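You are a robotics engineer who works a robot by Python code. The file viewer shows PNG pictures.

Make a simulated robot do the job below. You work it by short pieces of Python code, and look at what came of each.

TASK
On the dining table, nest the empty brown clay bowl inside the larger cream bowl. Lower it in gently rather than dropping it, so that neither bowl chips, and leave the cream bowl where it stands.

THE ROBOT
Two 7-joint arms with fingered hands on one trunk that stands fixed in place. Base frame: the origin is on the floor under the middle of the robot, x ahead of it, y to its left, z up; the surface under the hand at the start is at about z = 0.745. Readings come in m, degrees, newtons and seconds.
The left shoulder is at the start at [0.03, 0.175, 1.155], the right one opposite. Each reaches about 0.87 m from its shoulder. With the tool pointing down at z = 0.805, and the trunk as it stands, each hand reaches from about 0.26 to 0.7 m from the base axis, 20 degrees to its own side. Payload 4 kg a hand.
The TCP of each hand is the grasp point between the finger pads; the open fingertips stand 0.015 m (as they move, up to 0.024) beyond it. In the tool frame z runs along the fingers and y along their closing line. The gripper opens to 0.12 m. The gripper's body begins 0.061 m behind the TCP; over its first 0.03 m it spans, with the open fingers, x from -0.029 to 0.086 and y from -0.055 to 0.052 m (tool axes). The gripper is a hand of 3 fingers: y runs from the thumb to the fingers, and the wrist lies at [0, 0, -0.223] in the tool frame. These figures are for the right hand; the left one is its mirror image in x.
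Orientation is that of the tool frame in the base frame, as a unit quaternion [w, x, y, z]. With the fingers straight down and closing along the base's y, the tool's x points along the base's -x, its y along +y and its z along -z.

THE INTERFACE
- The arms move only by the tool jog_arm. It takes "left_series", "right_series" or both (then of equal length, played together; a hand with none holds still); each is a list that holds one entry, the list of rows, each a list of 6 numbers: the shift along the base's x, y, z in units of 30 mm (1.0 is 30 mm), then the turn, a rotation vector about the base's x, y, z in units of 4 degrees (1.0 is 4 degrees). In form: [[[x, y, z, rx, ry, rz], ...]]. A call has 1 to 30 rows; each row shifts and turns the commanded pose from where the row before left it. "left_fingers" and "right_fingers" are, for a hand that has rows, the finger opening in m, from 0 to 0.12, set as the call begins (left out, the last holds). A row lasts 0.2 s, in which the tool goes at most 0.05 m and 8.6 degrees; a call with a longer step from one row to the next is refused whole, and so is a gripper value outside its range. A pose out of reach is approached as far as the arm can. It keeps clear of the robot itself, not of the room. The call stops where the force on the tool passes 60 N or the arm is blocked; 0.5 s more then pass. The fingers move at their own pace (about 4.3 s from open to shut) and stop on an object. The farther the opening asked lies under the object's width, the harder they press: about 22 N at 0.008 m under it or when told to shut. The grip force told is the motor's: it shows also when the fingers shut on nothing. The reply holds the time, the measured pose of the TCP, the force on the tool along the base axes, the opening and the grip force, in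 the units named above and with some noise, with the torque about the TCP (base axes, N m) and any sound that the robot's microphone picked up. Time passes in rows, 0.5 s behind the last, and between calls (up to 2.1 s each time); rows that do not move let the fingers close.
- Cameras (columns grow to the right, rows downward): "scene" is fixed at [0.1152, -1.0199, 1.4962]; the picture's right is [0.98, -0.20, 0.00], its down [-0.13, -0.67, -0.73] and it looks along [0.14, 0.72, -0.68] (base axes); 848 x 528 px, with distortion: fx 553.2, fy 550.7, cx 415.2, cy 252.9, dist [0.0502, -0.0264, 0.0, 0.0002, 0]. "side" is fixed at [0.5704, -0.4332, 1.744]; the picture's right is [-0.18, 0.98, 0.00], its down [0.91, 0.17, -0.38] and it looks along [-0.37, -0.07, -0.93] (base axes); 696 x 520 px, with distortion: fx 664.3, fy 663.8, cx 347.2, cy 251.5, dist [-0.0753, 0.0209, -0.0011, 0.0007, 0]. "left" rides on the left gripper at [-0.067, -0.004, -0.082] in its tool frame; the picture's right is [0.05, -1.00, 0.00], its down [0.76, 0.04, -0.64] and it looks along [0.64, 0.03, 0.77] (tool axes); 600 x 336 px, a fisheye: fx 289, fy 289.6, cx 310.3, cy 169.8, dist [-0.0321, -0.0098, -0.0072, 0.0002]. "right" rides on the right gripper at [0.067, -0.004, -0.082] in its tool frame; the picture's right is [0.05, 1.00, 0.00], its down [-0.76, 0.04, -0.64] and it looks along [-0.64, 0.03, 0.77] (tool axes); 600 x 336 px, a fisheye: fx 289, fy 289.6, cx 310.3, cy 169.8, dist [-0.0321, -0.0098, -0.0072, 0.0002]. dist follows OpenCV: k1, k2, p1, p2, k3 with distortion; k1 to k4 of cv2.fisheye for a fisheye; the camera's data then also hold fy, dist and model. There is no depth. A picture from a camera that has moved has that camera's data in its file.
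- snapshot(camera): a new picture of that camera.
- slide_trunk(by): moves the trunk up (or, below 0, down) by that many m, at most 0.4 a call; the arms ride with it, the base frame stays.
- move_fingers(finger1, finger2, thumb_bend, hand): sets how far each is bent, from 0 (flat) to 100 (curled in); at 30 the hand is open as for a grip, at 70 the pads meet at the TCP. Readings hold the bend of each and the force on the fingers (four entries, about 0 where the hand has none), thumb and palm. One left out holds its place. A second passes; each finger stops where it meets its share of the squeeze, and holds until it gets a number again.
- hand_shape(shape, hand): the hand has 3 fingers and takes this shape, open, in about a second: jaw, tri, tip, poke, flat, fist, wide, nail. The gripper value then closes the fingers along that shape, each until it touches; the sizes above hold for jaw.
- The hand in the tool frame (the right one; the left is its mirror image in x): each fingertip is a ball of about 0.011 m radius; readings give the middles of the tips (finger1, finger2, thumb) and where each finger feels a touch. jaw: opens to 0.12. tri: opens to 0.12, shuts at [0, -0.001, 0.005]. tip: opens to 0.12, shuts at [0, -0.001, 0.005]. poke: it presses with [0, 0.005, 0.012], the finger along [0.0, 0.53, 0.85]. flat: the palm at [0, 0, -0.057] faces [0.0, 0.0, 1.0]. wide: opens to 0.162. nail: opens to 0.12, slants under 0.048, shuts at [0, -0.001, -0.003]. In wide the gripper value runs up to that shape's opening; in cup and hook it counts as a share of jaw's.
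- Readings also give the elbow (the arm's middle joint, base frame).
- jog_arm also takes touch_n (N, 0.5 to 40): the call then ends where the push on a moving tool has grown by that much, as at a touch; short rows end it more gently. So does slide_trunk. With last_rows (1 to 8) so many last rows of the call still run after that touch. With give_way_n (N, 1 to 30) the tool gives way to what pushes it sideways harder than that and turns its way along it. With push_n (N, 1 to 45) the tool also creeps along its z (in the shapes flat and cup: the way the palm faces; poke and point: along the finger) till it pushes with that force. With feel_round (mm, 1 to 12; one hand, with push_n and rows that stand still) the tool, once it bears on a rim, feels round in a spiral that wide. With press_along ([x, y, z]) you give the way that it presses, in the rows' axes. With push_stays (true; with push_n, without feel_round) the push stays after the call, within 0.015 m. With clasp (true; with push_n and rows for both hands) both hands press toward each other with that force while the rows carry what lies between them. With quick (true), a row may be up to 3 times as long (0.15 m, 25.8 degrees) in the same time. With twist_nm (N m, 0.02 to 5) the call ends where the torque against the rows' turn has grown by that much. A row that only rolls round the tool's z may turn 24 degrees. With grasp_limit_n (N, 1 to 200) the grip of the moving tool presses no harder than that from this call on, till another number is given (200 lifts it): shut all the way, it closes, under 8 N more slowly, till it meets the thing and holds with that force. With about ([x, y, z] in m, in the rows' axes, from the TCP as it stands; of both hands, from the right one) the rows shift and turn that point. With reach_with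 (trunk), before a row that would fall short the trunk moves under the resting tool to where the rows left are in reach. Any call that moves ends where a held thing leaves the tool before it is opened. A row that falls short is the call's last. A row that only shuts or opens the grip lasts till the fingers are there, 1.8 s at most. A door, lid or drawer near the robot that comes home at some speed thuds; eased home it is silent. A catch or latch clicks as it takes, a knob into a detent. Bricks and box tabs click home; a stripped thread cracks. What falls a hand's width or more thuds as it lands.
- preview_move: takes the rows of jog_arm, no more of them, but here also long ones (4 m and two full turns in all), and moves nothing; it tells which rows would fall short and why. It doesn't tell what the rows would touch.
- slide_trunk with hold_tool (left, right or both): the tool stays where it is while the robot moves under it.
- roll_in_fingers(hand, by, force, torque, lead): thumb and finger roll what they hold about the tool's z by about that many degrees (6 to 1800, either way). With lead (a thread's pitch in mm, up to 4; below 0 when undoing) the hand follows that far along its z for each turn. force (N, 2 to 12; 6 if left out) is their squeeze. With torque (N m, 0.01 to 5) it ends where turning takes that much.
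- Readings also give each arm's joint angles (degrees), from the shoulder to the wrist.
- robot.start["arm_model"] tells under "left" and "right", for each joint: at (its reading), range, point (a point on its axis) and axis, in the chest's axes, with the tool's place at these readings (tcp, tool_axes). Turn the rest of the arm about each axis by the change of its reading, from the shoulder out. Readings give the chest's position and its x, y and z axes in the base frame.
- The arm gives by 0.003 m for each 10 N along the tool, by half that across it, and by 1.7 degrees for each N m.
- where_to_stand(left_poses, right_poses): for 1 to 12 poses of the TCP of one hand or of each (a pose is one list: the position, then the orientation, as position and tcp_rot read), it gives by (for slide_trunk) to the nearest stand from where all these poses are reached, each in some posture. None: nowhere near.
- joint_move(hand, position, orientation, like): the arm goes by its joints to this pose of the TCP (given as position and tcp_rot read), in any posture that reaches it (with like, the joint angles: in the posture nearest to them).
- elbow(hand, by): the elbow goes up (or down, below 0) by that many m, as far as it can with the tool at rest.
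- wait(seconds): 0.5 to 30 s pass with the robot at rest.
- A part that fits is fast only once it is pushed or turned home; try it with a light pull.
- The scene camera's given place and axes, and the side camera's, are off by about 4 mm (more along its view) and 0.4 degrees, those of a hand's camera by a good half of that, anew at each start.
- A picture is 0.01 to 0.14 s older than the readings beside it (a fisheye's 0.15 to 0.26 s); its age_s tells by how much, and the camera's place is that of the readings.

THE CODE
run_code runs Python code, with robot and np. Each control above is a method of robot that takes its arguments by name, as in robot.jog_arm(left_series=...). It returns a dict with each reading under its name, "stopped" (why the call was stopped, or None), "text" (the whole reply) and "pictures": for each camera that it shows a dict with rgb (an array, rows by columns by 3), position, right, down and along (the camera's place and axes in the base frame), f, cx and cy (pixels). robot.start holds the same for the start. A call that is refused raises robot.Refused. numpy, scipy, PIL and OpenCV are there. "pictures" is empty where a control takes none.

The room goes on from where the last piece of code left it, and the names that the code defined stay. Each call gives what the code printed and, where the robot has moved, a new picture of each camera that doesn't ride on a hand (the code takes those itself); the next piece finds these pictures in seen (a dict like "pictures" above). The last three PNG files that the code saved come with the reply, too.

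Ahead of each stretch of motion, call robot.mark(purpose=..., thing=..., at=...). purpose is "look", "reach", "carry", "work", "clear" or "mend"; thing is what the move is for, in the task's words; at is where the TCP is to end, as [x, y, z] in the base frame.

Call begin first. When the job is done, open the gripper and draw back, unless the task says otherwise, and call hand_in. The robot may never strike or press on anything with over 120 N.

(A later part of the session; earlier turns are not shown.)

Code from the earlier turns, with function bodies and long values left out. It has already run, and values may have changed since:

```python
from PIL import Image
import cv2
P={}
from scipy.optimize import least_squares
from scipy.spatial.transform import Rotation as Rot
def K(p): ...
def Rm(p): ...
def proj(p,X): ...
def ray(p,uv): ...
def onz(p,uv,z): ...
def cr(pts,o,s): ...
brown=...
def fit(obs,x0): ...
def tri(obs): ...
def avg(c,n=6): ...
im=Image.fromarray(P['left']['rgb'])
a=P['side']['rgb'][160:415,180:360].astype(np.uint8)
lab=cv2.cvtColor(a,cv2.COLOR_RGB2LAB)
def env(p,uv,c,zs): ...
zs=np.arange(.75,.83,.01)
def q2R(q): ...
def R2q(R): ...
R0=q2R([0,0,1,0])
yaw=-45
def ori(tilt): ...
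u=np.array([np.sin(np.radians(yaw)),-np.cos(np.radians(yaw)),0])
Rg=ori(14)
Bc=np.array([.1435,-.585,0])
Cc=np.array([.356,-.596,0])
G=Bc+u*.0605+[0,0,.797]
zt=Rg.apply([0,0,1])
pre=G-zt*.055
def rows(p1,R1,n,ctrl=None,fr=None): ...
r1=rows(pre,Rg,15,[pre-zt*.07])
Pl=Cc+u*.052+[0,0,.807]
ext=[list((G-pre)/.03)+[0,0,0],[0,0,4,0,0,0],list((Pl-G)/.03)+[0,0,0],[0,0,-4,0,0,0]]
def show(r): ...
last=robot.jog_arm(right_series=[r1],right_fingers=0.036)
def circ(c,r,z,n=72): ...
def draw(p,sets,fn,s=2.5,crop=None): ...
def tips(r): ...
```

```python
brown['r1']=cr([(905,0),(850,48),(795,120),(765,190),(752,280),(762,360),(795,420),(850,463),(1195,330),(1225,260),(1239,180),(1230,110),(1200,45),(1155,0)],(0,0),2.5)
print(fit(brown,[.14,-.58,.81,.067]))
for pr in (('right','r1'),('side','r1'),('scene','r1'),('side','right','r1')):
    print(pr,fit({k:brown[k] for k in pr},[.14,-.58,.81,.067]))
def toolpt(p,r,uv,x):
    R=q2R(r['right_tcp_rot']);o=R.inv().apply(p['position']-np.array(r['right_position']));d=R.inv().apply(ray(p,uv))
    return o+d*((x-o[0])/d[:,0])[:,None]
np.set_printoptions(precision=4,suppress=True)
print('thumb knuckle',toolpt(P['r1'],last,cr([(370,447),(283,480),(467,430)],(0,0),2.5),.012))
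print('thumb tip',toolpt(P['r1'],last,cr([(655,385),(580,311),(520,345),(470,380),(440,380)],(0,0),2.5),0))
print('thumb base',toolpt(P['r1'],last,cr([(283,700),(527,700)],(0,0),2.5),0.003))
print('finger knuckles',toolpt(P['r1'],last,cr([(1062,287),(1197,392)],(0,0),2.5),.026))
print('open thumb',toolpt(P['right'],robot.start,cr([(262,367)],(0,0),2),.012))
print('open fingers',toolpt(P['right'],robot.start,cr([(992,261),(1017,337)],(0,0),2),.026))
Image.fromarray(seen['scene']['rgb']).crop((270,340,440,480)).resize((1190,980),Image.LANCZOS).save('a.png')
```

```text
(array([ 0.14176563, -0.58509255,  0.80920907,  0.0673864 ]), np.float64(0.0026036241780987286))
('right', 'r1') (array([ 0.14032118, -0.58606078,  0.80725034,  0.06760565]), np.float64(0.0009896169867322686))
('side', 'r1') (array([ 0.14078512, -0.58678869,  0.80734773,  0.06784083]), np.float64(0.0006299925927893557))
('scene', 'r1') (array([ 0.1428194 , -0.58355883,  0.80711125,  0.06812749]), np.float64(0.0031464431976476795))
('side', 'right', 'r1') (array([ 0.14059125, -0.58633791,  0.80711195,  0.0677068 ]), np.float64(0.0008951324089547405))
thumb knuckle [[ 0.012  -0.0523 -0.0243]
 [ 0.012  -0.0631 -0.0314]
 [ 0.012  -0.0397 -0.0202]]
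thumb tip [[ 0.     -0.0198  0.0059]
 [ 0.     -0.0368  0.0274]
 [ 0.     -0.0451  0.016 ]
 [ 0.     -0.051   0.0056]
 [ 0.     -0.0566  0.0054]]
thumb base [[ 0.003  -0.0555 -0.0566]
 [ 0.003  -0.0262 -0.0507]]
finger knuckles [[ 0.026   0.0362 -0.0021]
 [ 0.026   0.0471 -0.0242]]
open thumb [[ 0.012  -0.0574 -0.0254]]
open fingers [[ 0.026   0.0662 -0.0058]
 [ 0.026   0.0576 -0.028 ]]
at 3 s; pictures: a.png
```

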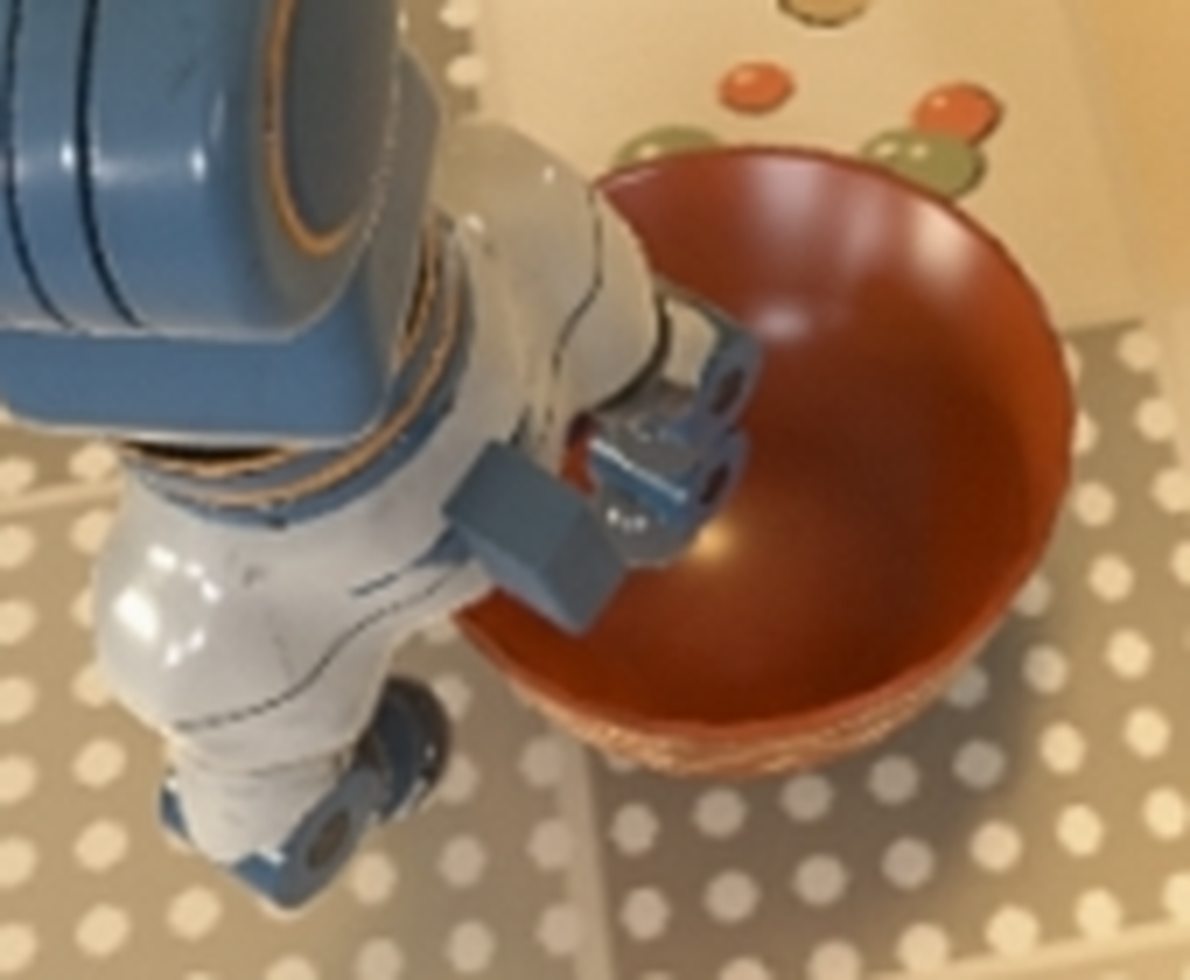

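```python
Bc=np.array([.1406,-.5863,0]); v=-u
G=Bc+v*.0625+[0,0,.799]; Rg=ori(5)
r2=rows(G,Rg,14,[G+v*.004+[0,0,.06],G+v*.008+[0,0,.06]])
p=np.array(last['right_position']);R=q2R(last['right_tcp_rot']);rim=circ(Bc,.066,.806,360);dm=[]
for w in r2:
    p=p+np.array(w[:3])*.03;R=Rot.from_rotvec(np.radians(np.array(w[3:])*4))*R
    T=p+R.apply(last['right_fingertips']);dm.append(min(np.linalg.norm(rim-t,axis=1).min() for t in T))
print(np.array(dm)); pv=robot.preview_move(right_series=[r2])['text'];print(pv)
if min(dm)>.019 and 'every row' in pv:
    robot.mark(purpose='reach',thing='brown clay bowl',at=G.tolist())
    last=robot.jog_arm(right_series=[r2]); show(last)
    P['r2']=avg('right',4)
    draw(P['r2'],[(circ(Bc,.0677,.807),(0,255,0)),(circ(Cc,.0986,.831),(0,0,255)),(tips(last),(255,255,0))],'a.png')
```

```text
[0.0447 0.0379 0.037  0.0484 0.0522 0.0472 0.0459 0.044  0.0394 0.0336
 0.0292 0.027  0.0272 0.0276]
every row is in reach
right fingertips at the last pose, as now bent (base frame): [[0.193, -0.51, 0.797], [0.215, -0.531, 0.797], [0.163, -0.562, 0.794]]
None 6.6
  right_position [0.1837, -0.5402, 0.7995]
  right_tcp_rot [0.02, 0.383, 0.922, 0.041]
  right_ft_force [0.0, 0.0, -0.7]
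  right_moment [-0.02, 0.02, 0.0]
  right_finger_gap 0.0349
  right_gripper_force 0.1
  right_shape jaw
  right_bend [58.0, 58.0, 58.0]
  right_finger forces [0.1, 0.1, 0.1, 0.0, 0.0, 0.0]
  right_fingertips [[0.0148, 0.0281, 0.0055], [-0.0154, 0.0278, 0.005], [-0.0003, -0.0301, 0.0034]]
  right_joint angles [58.5, 38.1, -15.7, 110.4, 26.1, 17.0, -139.0]
  right_elbow [0.1437, -0.4471, 1.3097]
  right joints allow a turn about the tool's z of [350.0, -110.0]
at 7 s; pictures: scene, side, a.png
```

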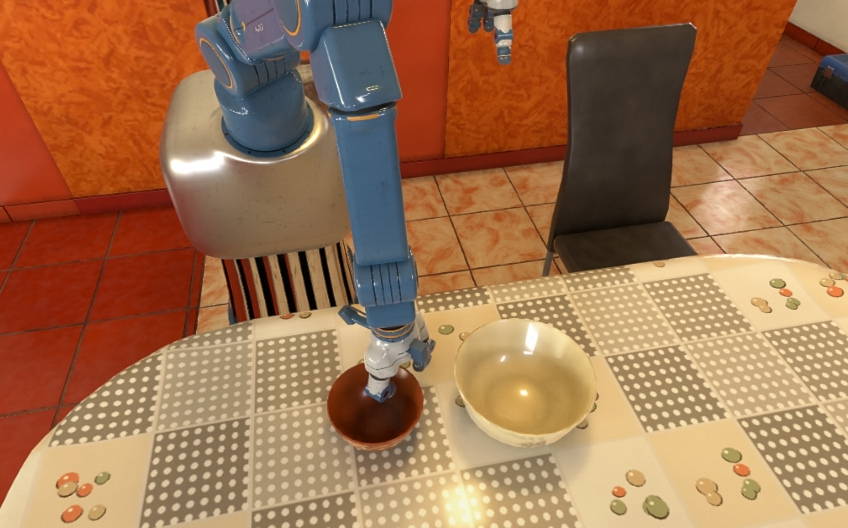

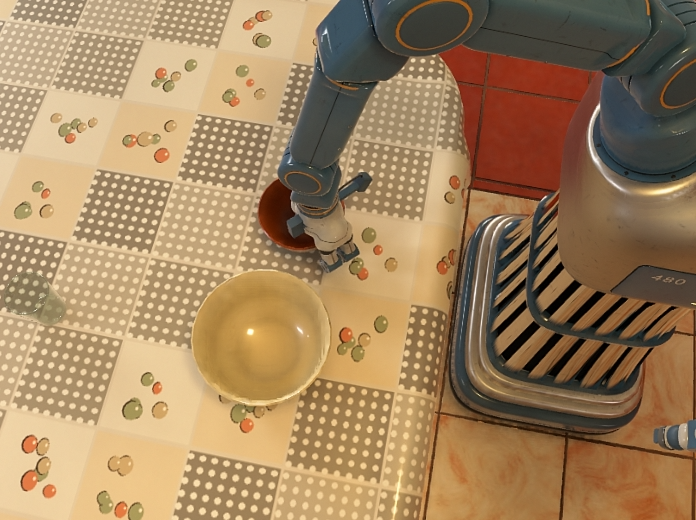

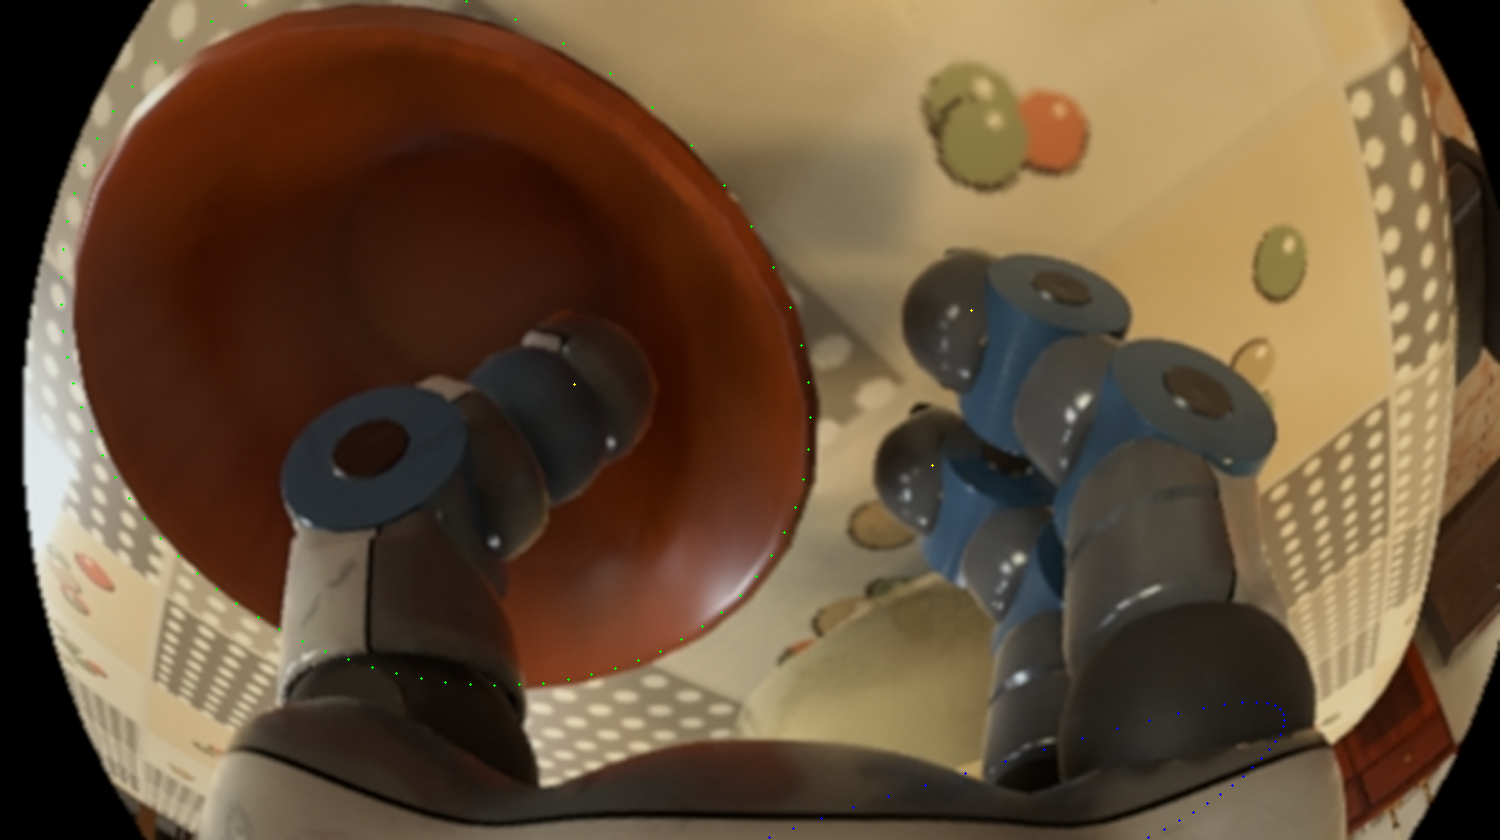

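```python
last=robot.jog_arm(right_series=[[[0]*6]*3],right_fingers=0.0,grasp_limit_n=20); show(last)
grasp=last
P['r3']=avg('right',4)
draw(P['r3'],[(circ(Bc,.0677,.807),(0,255,0)),(tips(last),(255,255,0))],'a.png')
```

```text
None 8.8
  right_position [0.1836, -0.5404, 0.7992]
  right_tcp_rot [0.02, 0.383, 0.922, 0.04]
  right_ft_force [-0.6, -0.3, -0.6]
  right_mean force [-0.02, -0.16, -0.08]
  right_moment [-0.07, 0.0, 0.02]
  right_finger_gap 0.0018
  right_gripper_force 13.7
  right_shape jaw
  right_bend [73.0, 73.0, 74.0]
  right_finger forces [4.4, 4.6, 0.0, 0.1, 9.1, 0.0]
  right_fingertips [[0.0147, 0.0078, 0.0062], [-0.0151, 0.0079, 0.0066], [0.0002, -0.0101, 0.0025]]
  right_touch [[0.0133, 0.0005, 0.0032], [-0.0134, 0.0003, 0.004], [0.0026, -0.0005, 0.0052]]
  right_joint angles [58.5, 38.1, -15.6, 110.4, 26.1, 16.9, -139.0]
  right_elbow [0.1417, -0.4517, 1.3127]
  right joints allow a turn about the tool's z of [350.0, -110.0]
at 9 s; pictures: scene, side, a.png
```

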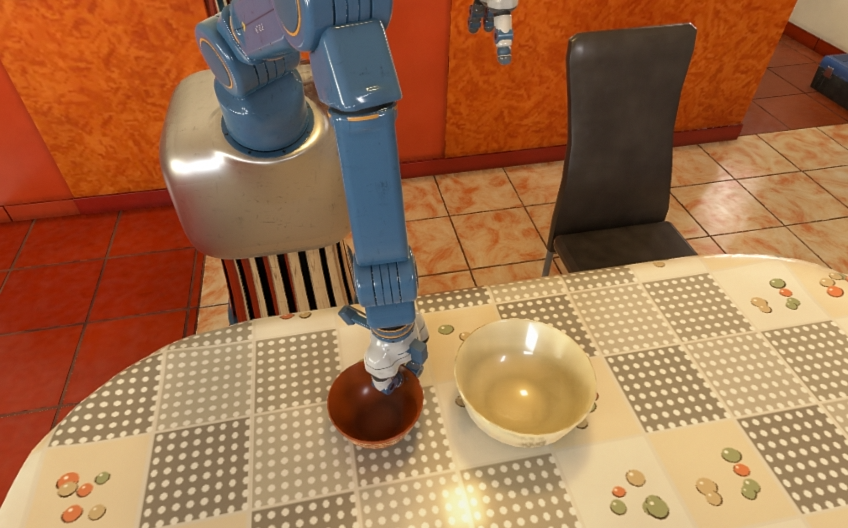

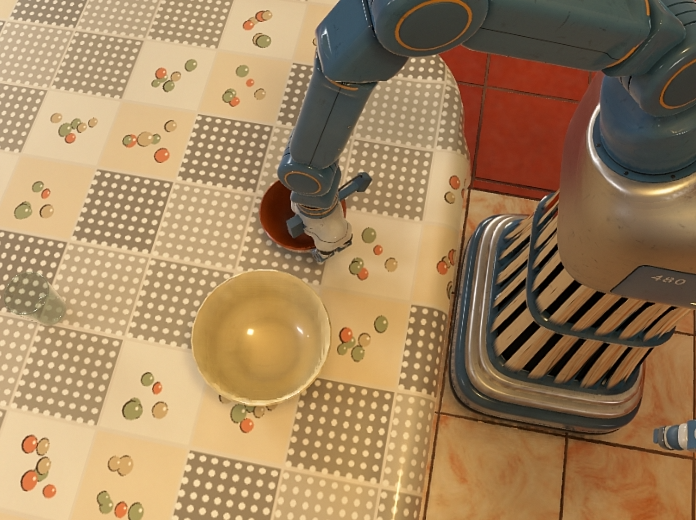

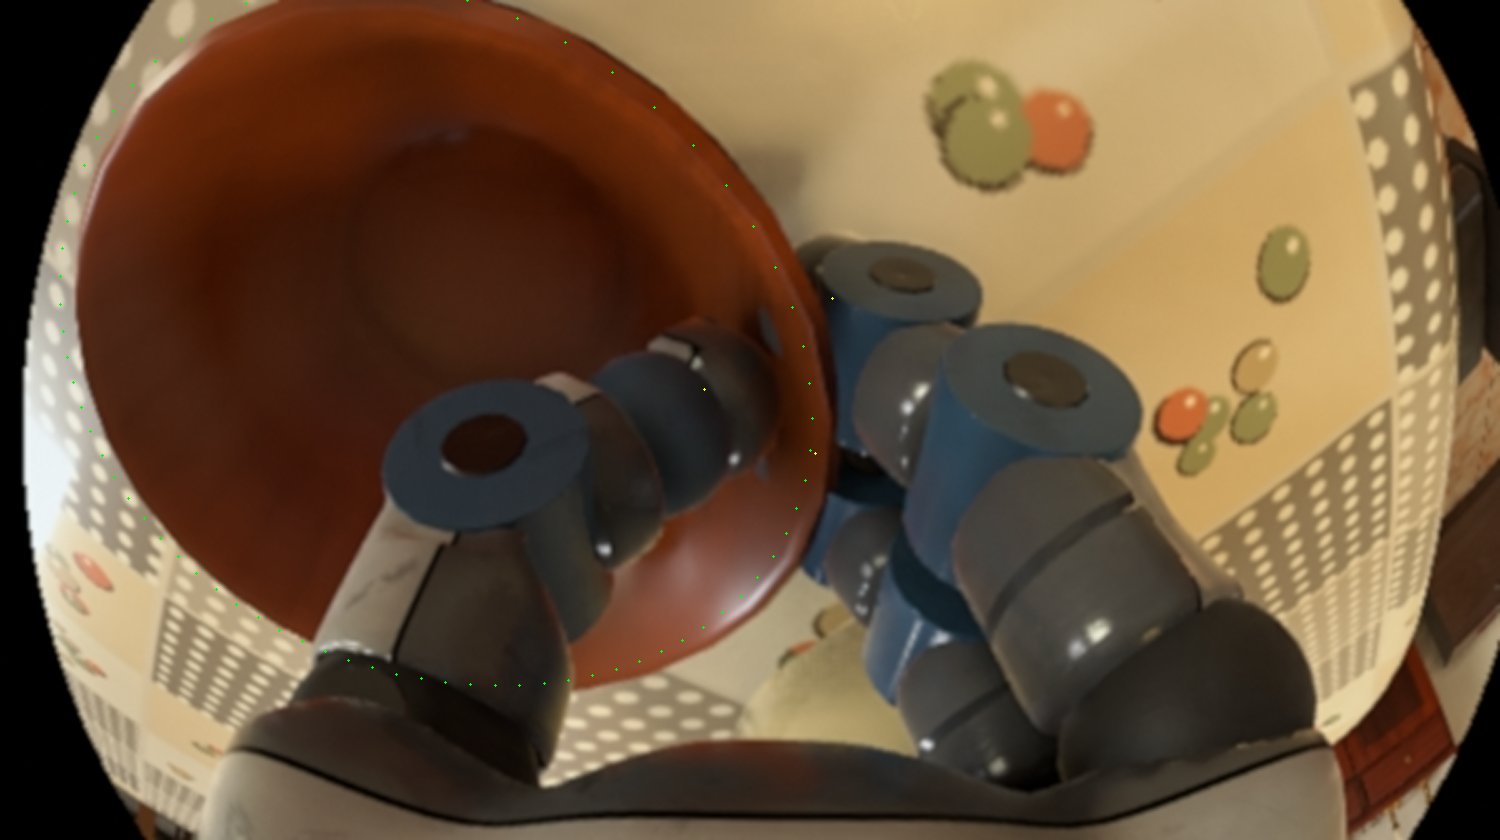

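```python
Cc=np.array([.3543,-.5971,0])
robot.mark(purpose='carry',thing='brown clay bowl',at=(Cc+v*.053+[0,0,.808]).tolist())
p0=np.array(last['right_position'])
last=robot.jog_arm(right_series=[rows(p0+[0,0,.03],None,6)]); show(last)
P['r4']=avg('right',4)
draw(P['r4'],[(circ(Bc+v*.002,.0677,.837),(0,255,0)),(tips(last),(255,255,0))],'a.png')
print('finger knuckles',toolpt(P['r3'],grasp,cr([(902,274),(1045,379)],(0,0),2.5),.027))
```

```text
None 10.3
  right_position [0.1853, -0.5422, 0.8289]
  right_tcp_rot [0.019, 0.384, 0.922, 0.042]
  right_ft_force [-1.4, -0.2, -1.7]
  right_moment [0.06, 0.0, -0.02]
  right_finger_gap 0.0014
  right_gripper_force 20.4
  right_shape jaw
  right_bend [73.0, 73.0, 75.0]
  right_finger forces [9.2, 7.5, 0.0, 0.0, 16.6, 0.1]
  right_fingertips [[0.0167, 0.0071, 0.0061], [-0.0155, 0.0074, 0.0067], [0.0008, -0.0093, 0.0011]]
  right_touch [[0.0134, -0.0001, 0.006], [-0.0134, 0.0006, 0.005], [-0.0006, 0.0003, 0.002]]
  right_joint angles [54.3, 33.7, -20.3, 112.3, 26.7, 20.5, -139.1]
  right_elbow [0.1412, -0.4318, 1.3344]
  right joints allow a turn about the tool's z of [340.0, -110.0]
finger knuckles [[ 0.027   0.0138 -0.0087]
 [ 0.027   0.0256 -0.0281]]
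at 10 s; pictures: scene, side, a.png
```

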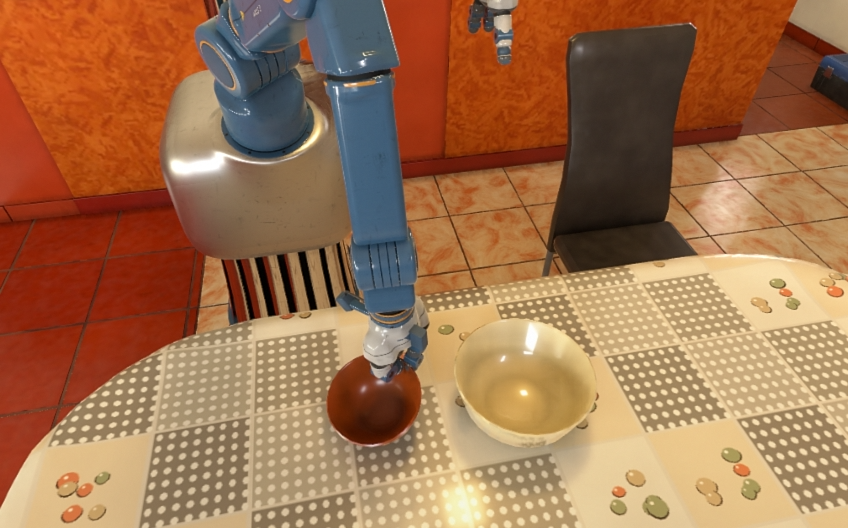

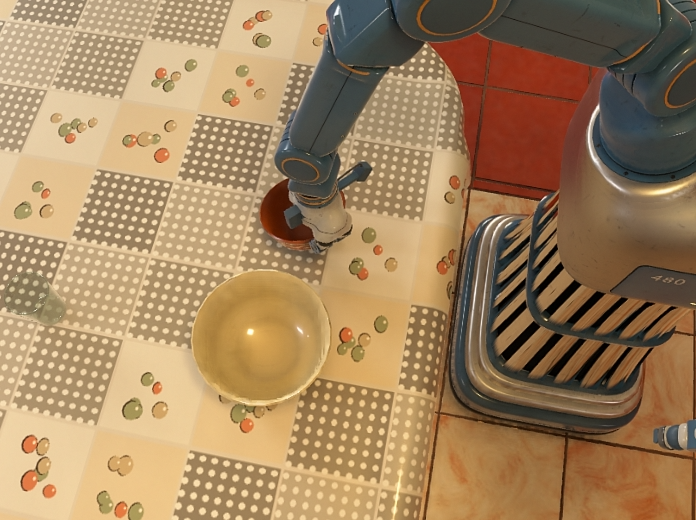

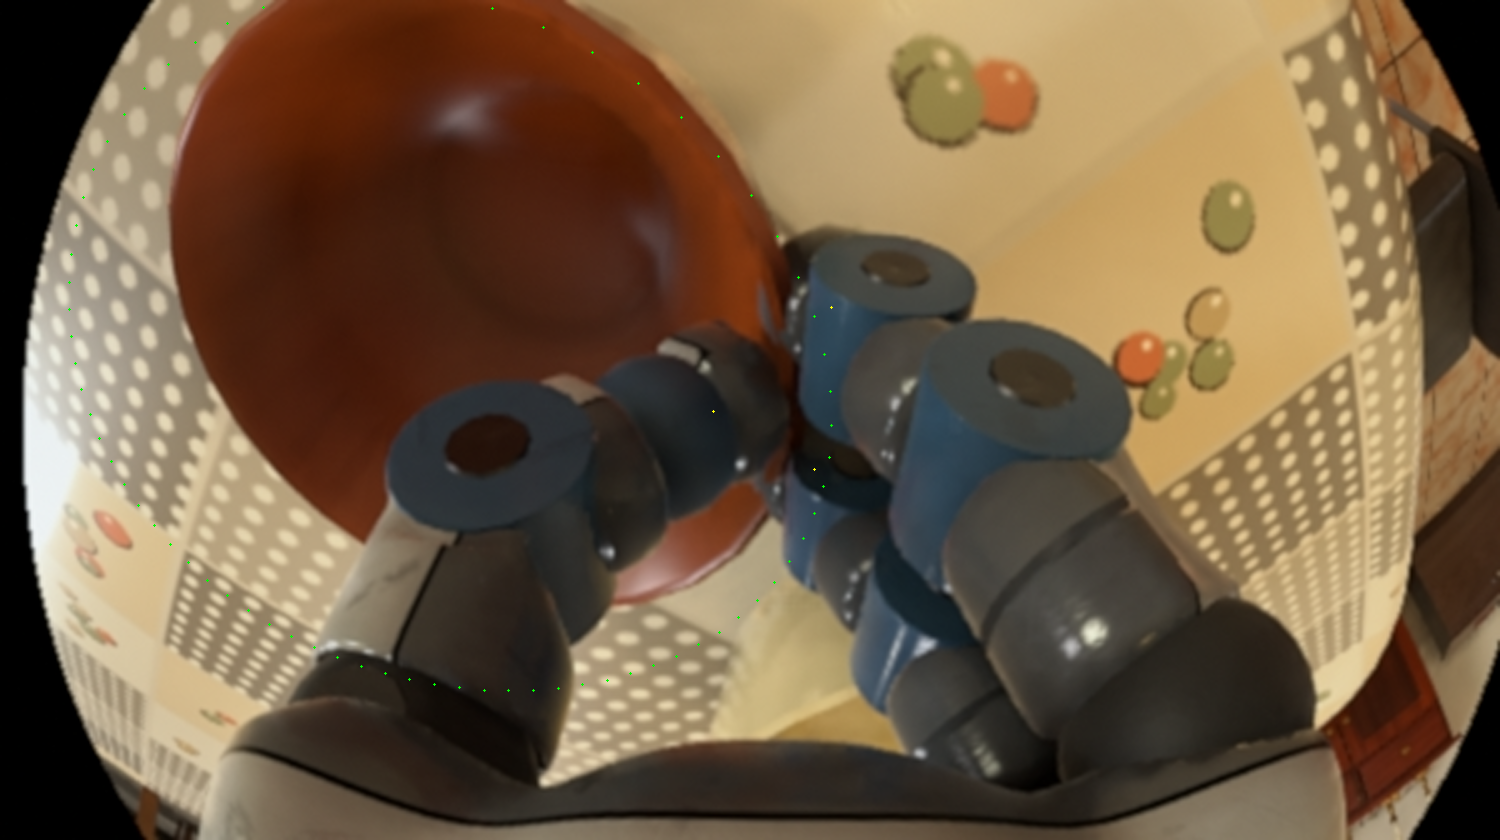

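```python
def fit3(obs,x0,rad=.0677):
    def nrm(x): n=np.array([x[3],x[4],1.]);return n/np.linalg.norm(n)
    def res(x):
        n=nrm(x);o=[]
        for p,uv in obs:
            d=ray(p,uv);t=((x[:3]-p['position'])@n)/(d@n)
            o+=list(np.linalg.norm(p['position']+d*t[:,None]-x[:3],axis=1)-rad)
        return np.array(o)
    s=least_squares(res,x0);n=nrm(s.x)
    print('centre',s.x[:3],'n',n,'tilt',np.degrees(np.arccos(n[2])),'sd',s.fun.std());return s.x[:3],n
o4=cr([(280,0),(215,62),(180,140),(169,215),(180,310),(215,395),(280,480),(355,540),(620,606),(690,585),(745,548),(790,300),(755,195),(700,115),(640,48),(580,0)],(0,0),2.5)
c4,n4=fit3([(P['r4'],o4)],[.14,-.58,.82,-.2,-.2])
last=robot.wait(seconds=0.6);show(last)
P['r5']=avg('right',3)
def circ3(c,n,r,k=72):
    a=np.cross(n,[0,1,0]);a/=np.linalg.norm(a);b=np.cross(n,a);t=np.linspace(0,2*np.pi,k,endpoint=False)
    return c+r*(np.cos(t)[:,None]*a+np.sin(t)[:,None]*b)
print('foot low',circ3(c4-n4*.062,n4,.028)[:,2].min())
draw(P['r5'],[(circ3(c4,n4,.0677),(0,255,0))],'a.png')
T=np.array(last['right_position'])+q2R(last['right_tcp_rot']).apply(last['right_touch']);print('depth of touches',(c4-T)@n4)
```

```text
centre [ 0.1403 -0.5844  0.8135] n [-0.1567 -0.1484  0.9764] tilt 12.466372698487021 sd 0.0004703170092764275
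None 10.9
  right_position [0.1854, -0.5423, 0.8287]
  right_tcp_rot [0.019, 0.384, 0.922, 0.042]
  right_ft_force [-0.7, 0.4, -2.4]
  right_mean force [-0.05, 0.01, -1.75]
  right_moment [0.06, -0.03, 0.01]
  right_finger_gap 0.0014
  right_gripper_force 19.9
  right_shape jaw
  right_bend [73.0, 73.0, 75.0]
  right_finger forces [9.3, 6.7, 0.1, 0.0, 15.5, 0.1]
  right_fingertips [[0.0167, 0.0071, 0.0061], [-0.0155, 0.0076, 0.0067], [0.0008, -0.0093, 0.0011]]
  right_touch [[0.0143, -0.0001, 0.0054], [-0.014, -0.0002, 0.0062], [-0.0005, 0.0001, 0.0019]]
  right_joint angles [54.3, 33.7, -20.3, 112.3, 26.7, 20.5, -139.0]
  right_elbow [0.1412, -0.4318, 1.3344]
foot low 0.7469054720215031
depth of touches [0.0038 0.0046 0.0004]
at 11 s; pictures: scene, side, a.png
```

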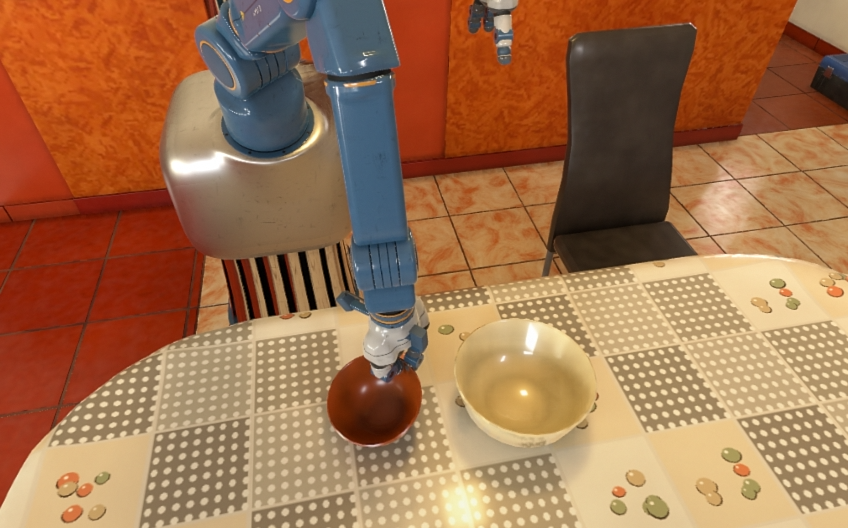

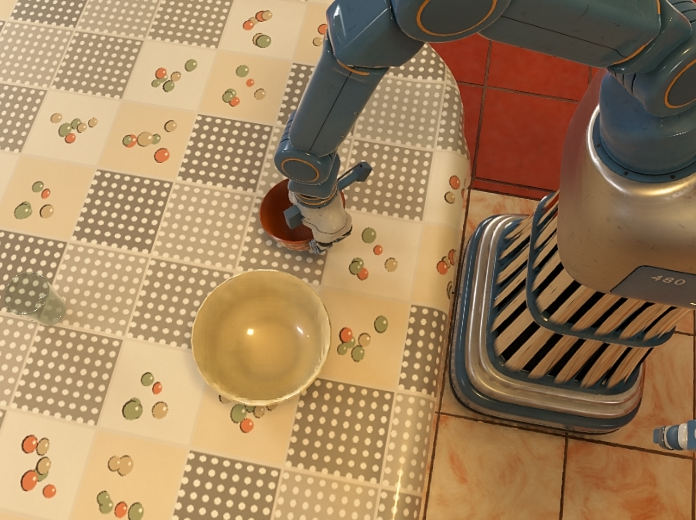

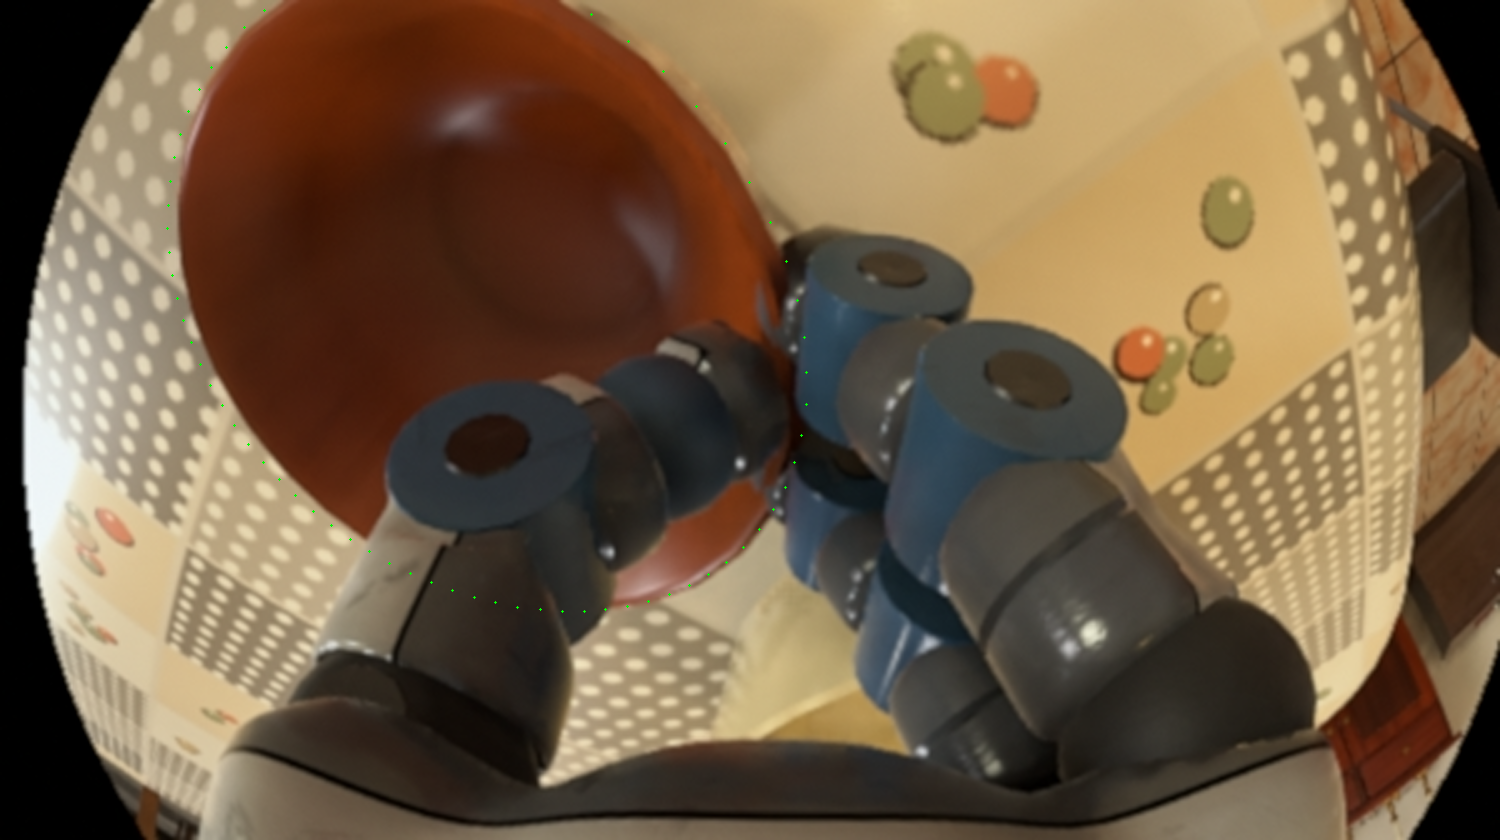

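```python
o2=cr([(375,3),(280,17),(190,62),(120,135),(82,230),(75,320),(100,440),(160,540),(240,608),(560,686),(660,655),(750,598),(800,520),(818,420),(795,300),(740,200),(660,115),(570,55),(470,14)],(0,0),2.5)
o3=cr([(275,0),(200,44),(135,110),(92,195),(77,290),(95,400),(145,510),(220,590),(300,638),(600,686),(700,650),(780,590),(822,510),(835,410),(815,290),(760,190),(680,105),(590,40),(500,2)],(0,0),2.5)
o5=cr([(290,0),(225,60),(190,140),(179,215),(190,305),(225,392),(288,476),(365,538),(620,603),(690,582),(745,545),(788,300),(752,195),(698,115),(636,48),(572,0)],(0,0),2.5)
c2,n2=fit3([(P['r2'],o2)],[.14,-.58,.81,0,0])
c3,n3=fit3([(P['r3'],o3)],[.14,-.58,.81,0,0])
c5,n5=fit3([(P['r5'],o5)],[.14,-.58,.82,-.2,-.2])
def touches(r): return np.array(r['right_position'])+q2R(r['right_tcp_rot']).apply(r['right_touch'])
print((c3-touches(grasp))@n3,(c5-touches(last))@n5)
P['s5']=avg('scene');P['d5']=avg('side');P['r6']=avg('right',3)
draw(P['s5'],[(circ3(c5,n5,.0677),(0,255,0))],'a.png',s=8,crop=(310,330,440,465))
draw(P['d5'],[(circ3(c5,n5,.0677),(0,255,0))],'b.png',s=8,crop=(245,160,365,270))
draw(P['r6'],[(circ3(c5,n5,.0677),(0,255,0))],'c.png')
```

```text
centre [ 0.1444 -0.5871  0.8055] n [0.0074 0.0304 0.9995] tilt 1.7959234537473974 sd 0.00038870983071005933
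centre [ 0.1444 -0.5845  0.8066] n [-0.0196  0.0156  0.9997] tilt 1.4353286619808694 sd 0.0005489104864507235
centre [ 0.1409 -0.585   0.8111] n [-0.1744 -0.1581  0.9719] tilt 13.61638436829122 sd 0.00041816488755101755
[0.0104 0.0117 0.0126] [ 0.0026  0.0036 -0.0007]
at 11 s; pictures: a.png, b.png, c.png
```

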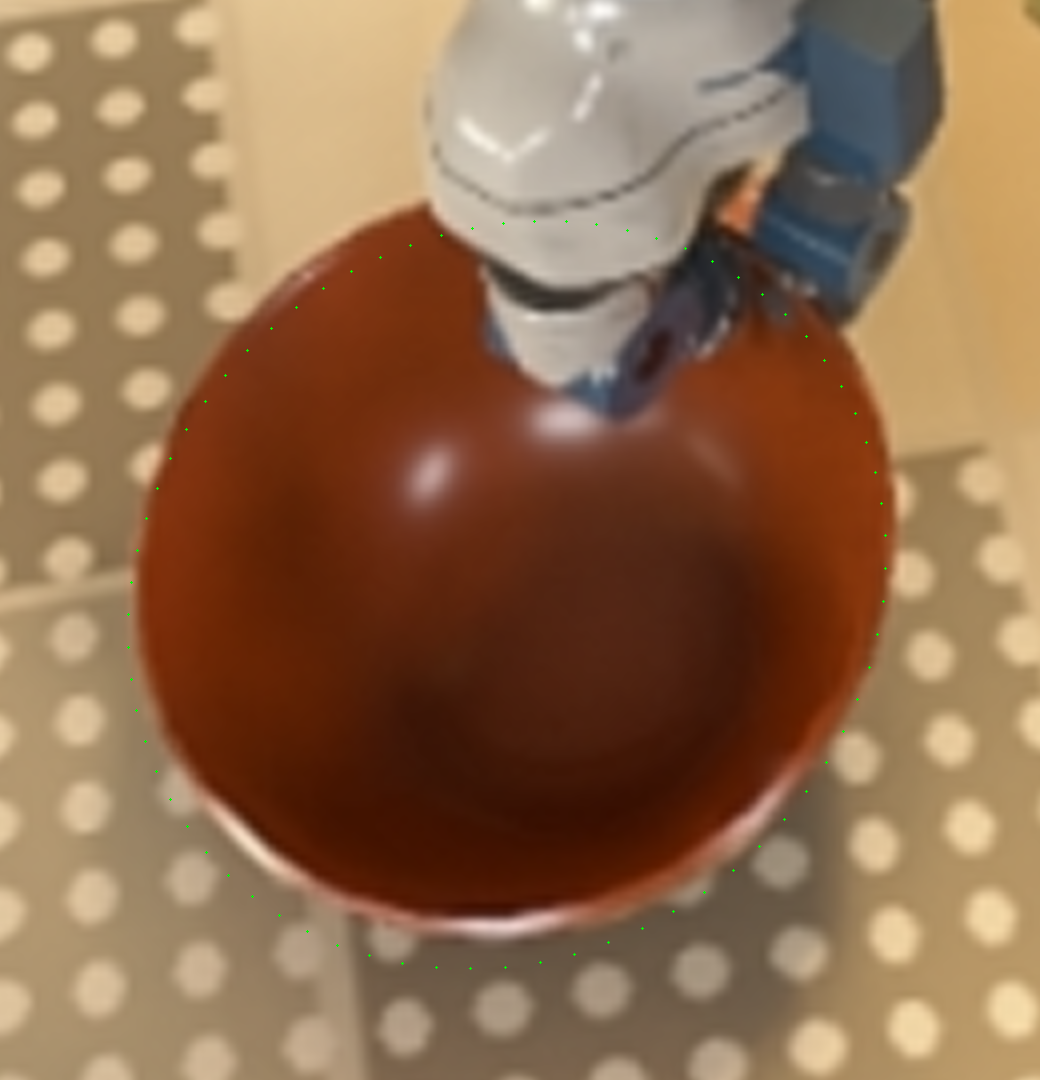

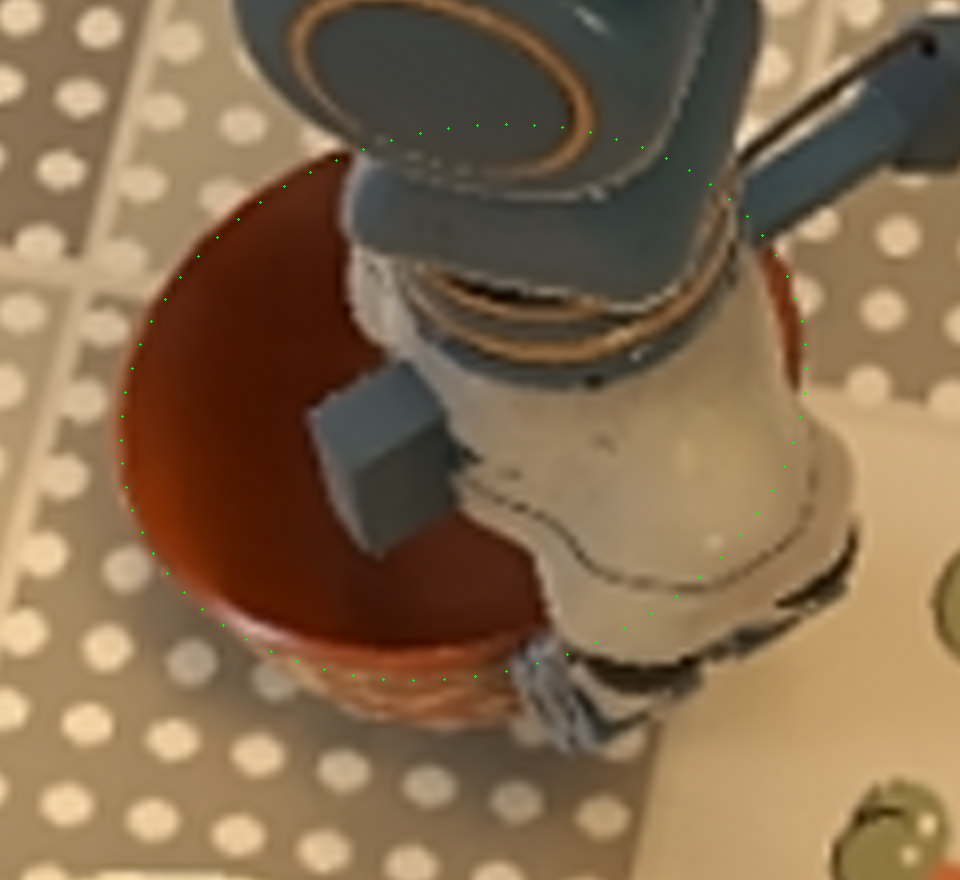

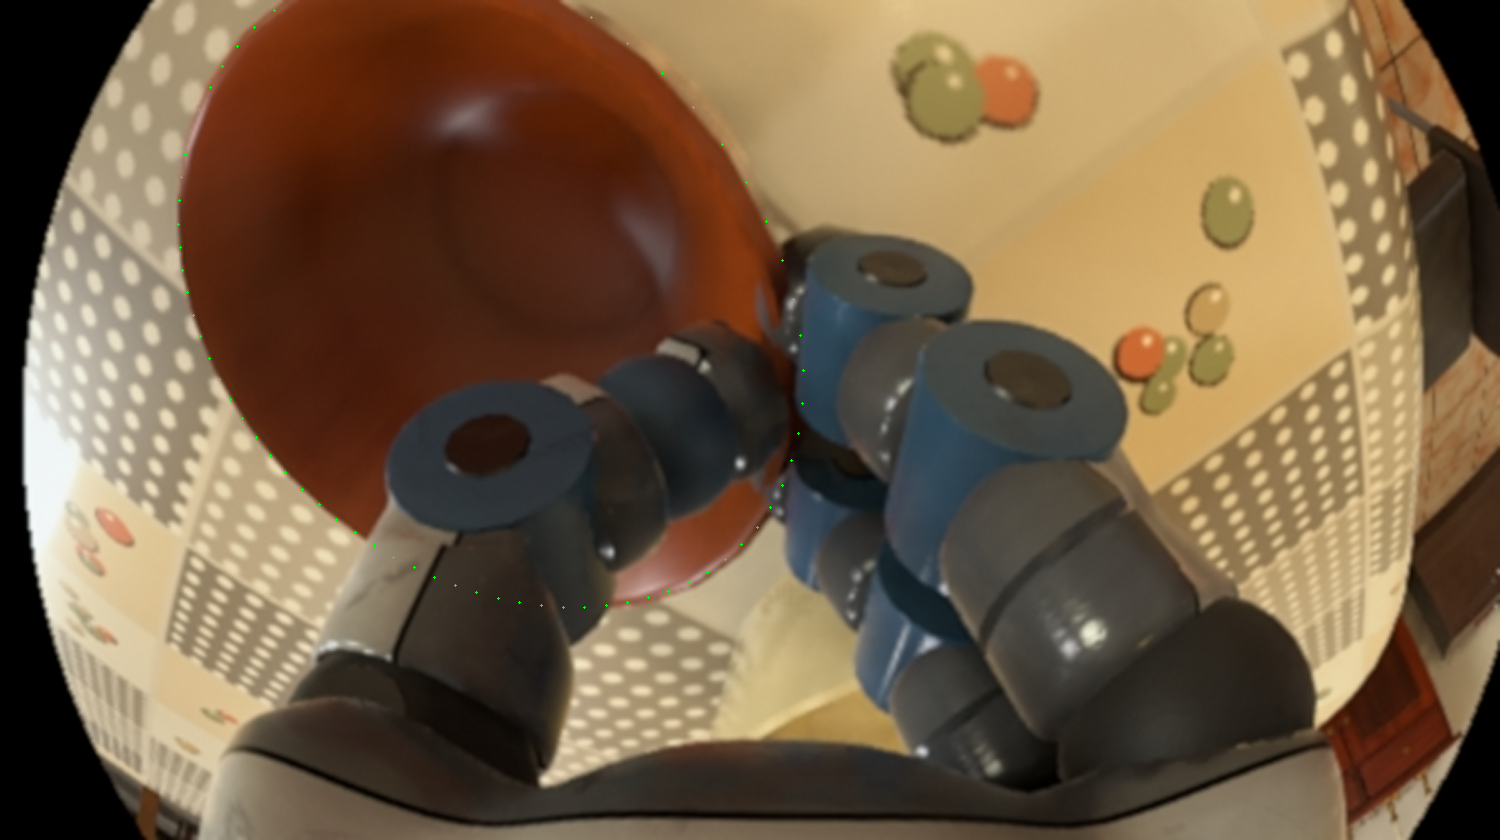

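```python
def cfit(q):
    s=least_squares(lambda x:np.hypot(q[:,0]-x[0],q[:,1]-x[1])-x[2],[*q[:,:2].mean(0),.07]);return s.x
off={}
for c in ('scene','side'):
    x=cfit(onz(P[c],brown[c],.807));off[c]=np.r_[Bc[:2]-x[:2],0];print(c,x,off[c])
def cor(p,c): q=dict(p);q['position']=p['position']+off[c];return q
os5=cr([(425,203),(310,260),(215,350),(155,470),(133,600),(160,735),(235,845),(350,910),(490,935),(620,912),(750,840),(850,710),(897,540),(885,410),(845,330)],(310,330),8)
od5=cr([(345,150),(250,195),(165,280),(120,380),(122,490),(170,575),(250,635),(350,663),(450,662),(510,650),(800,380),(800,310),(775,245)],(245,160),8)
ca,na=fit3([(cor(P['s5'],'scene'),os5),(cor(P['d5'],'side'),od5)],[.14,-.58,.82,-.2,-.2])
print((ca-touches(last))@na,circ3(ca-na*.062,na,.028)[:,2].min())
cb,nb=fit3([(cor(P['s5'],'scene'),os5),(cor(P['d5'],'side'),od5),(P['r5'],o5[:11])],[.14,-.58,.82,-.2,-.2])
print((cb-touches(last))@nb,circ3(cb-nb*.062,nb,.028)[:,2].min())
draw(P['r6'],[(circ3(cb,nb,.0677),(0,255,0)),(touches(last),(255,255,0))],'c.png',s=4,crop=(60,0,400,260))
print(last['text'])
```

```text
scene [ 0.1451 -0.5797  0.0679] [-0.0045 -0.0066  0.    ]
side [ 0.1407 -0.5867  0.0678] [-0.0001  0.0004  0.    ]
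centre [ 0.139  -0.5863  0.8135] n [-0.1667 -0.2045  0.9645] tilt 15.301828372841726 sd 0.000647763341647776
[0.0078 0.0077 0.0039] 0.7462673093860166
centre [ 0.1393 -0.586   0.8123] n [-0.1877 -0.1909  0.9635] tilt 15.527597906006301 sd 0.0010488674441944351
[0.0066 0.0072 0.0031] 0.745064111693062
t: 10.9
left_position: [0.4437, -0.064, 1.0903]
left_tcp_rot: [0.001, 0.0, 1.0, 0.0]
left_ft_force: [-0.4, -0.5, 0.7]
left_mean force: [-0.12, -0.11, 0.06]
left_moment: [0.01, -0.02, 0.01]
left_finger_gap: 0.1201
left_gripper_force: 0.0
left_shape: jaw
left_bend: [30.0, 30.0, 30.0]
left_finger forces: [0.0, 0.0, 0.0, 0.0, 0.0, 0.0]
left_fingertips: [[-0.0158, 0.0713, 0.0045], [0.0156, 0.0706, 0.0058], [-0.0004, -0.072, 0.003]]
left_joint angles: [-43.2, 39.9, -13.5, 90.3, -9.5, 61.7, 127.3]
left_elbow: [0.212, 0.1063, 1.4268]
right_position: [0.1854, -0.5423, 0.8287]
right_tcp_rot: [0.019, 0.384, 0.922, 0.042]
right_ft_force: [-0.7, 0.4, -2.4]
right_mean force: [-0.05, 0.01, -1.75]
right_moment: [0.06, -0.03, 0.01]
right_finger_gap: 0.0014
right_gripper_force: 19.9
right_shape: jaw
right_bend: [73.0, 73.0, 75.0]
right_finger forces: [9.3, 6.7, 0.1, 0.0, 15.5, 0.1]
right_fingertips: [[0.0167, 0.0071, 0.0061], [-0.0155, 0.0076, 0.0067], [0.0008, -0.0093, 0.0011]]
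right_touch: [[0.0143, -0.0001, 0.0054], [-0.014, -0.0002, 0.0062], [-0.0005, 0.0001, 0.0019]]
right_joint angles: [54.3, 33.7, -20.3, 112.3, 26.7, 20.5, -139.0]
right_elbow: [0.1412, -0.4318, 1.3344]
trunk travel left (down, up): [-0.217, 0.323]
chest position: [0.0009, -0.0005, 1.1542]
chest axes: [[1.0, 0.0, -0.0003], [0.0, 1.0, 0.0002], [0.0003, -0.0002, 1.0]]
at 11 s; pictures: c.png
```

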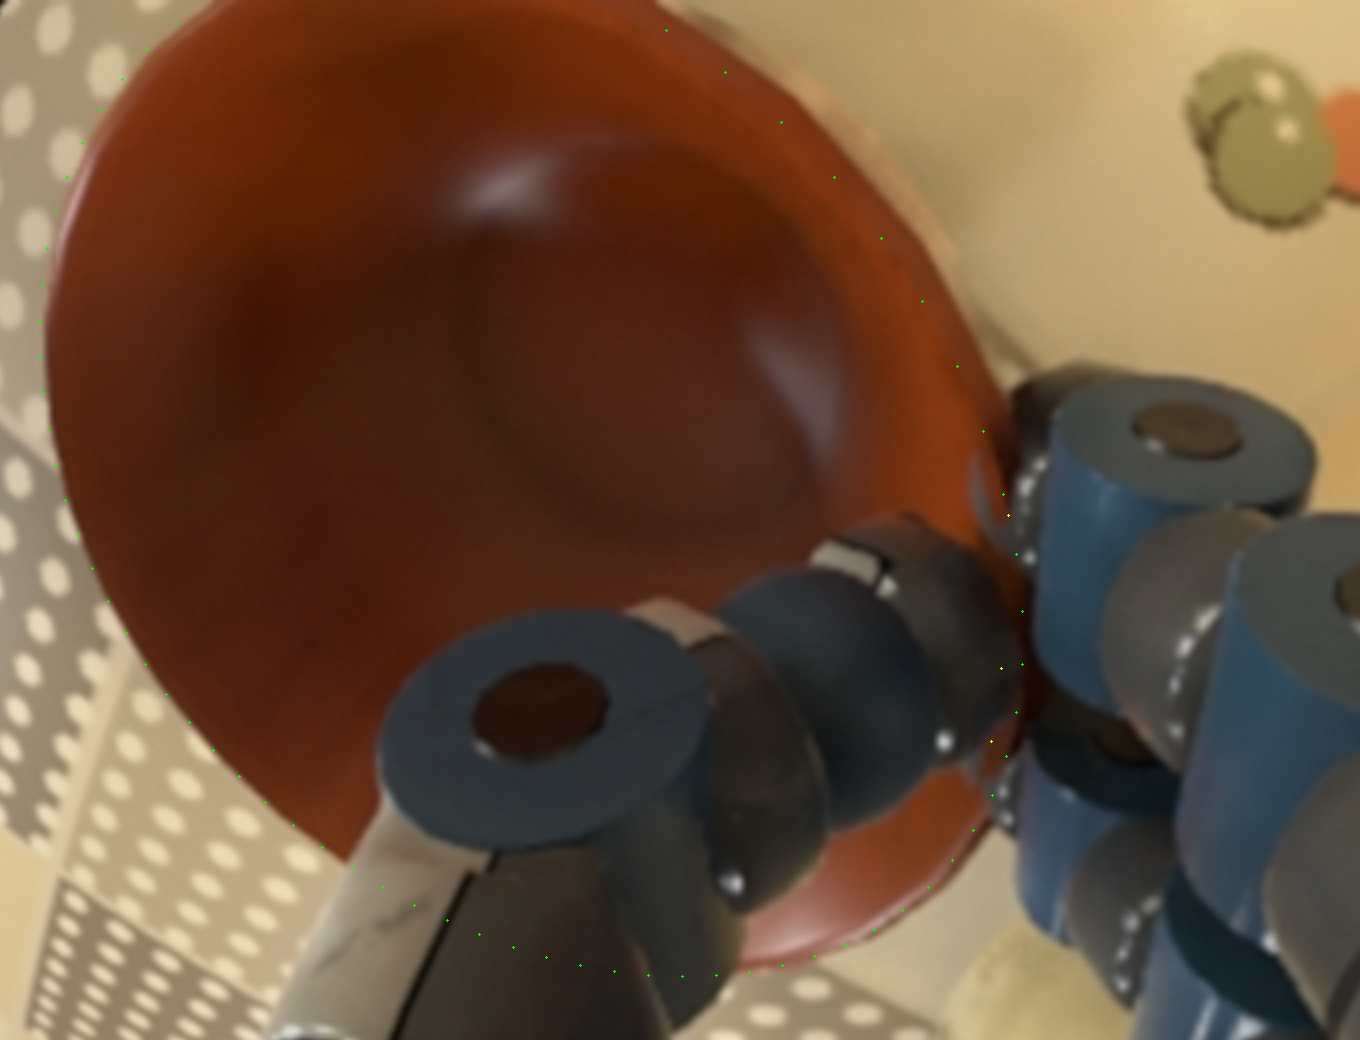

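```python
last=robot.wait(seconds=1.5);show(last)
P['r7']=avg('right',3)
draw(P['r7'],[(circ3(c5,n5,.0677),(0,255,0))],'c.png')
```

```text
None 12.4
  right_position [0.1855, -0.5422, 0.829]
  right_tcp_rot [0.019, 0.384, 0.922, 0.04]
  right_ft_force [0.4, -0.8, -0.6]
  right_mean force [0.28, 0.27, -1.01]
  right_moment [0.07, -0.06, 0.04]
  right_finger_gap 0.0011
  right_gripper_force 19.6
  right_shape jaw
  right_bend [72.0, 72.0, 74.0]
  right_finger forces [9.5, 8.8, 0.0, 0.0, 16.1, 0.0]
  right_fingertips [[0.0161, 0.0069, 0.0055], [-0.0163, 0.0076, 0.0074], [0.0008, -0.0093, 0.0011]]
  right_touch [[0.0146, -0.0014, 0.0063], [-0.0135, 0.0007, 0.0062], [-0.0001, -0.0012, 0.0027]]
  right_joint angles [54.3, 33.7, -20.3, 112.3, 26.7, 20.5, -139.0]
  right_elbow [0.1412, -0.4318, 1.3344]
at 12 s; pictures: scene, side, c.png
```

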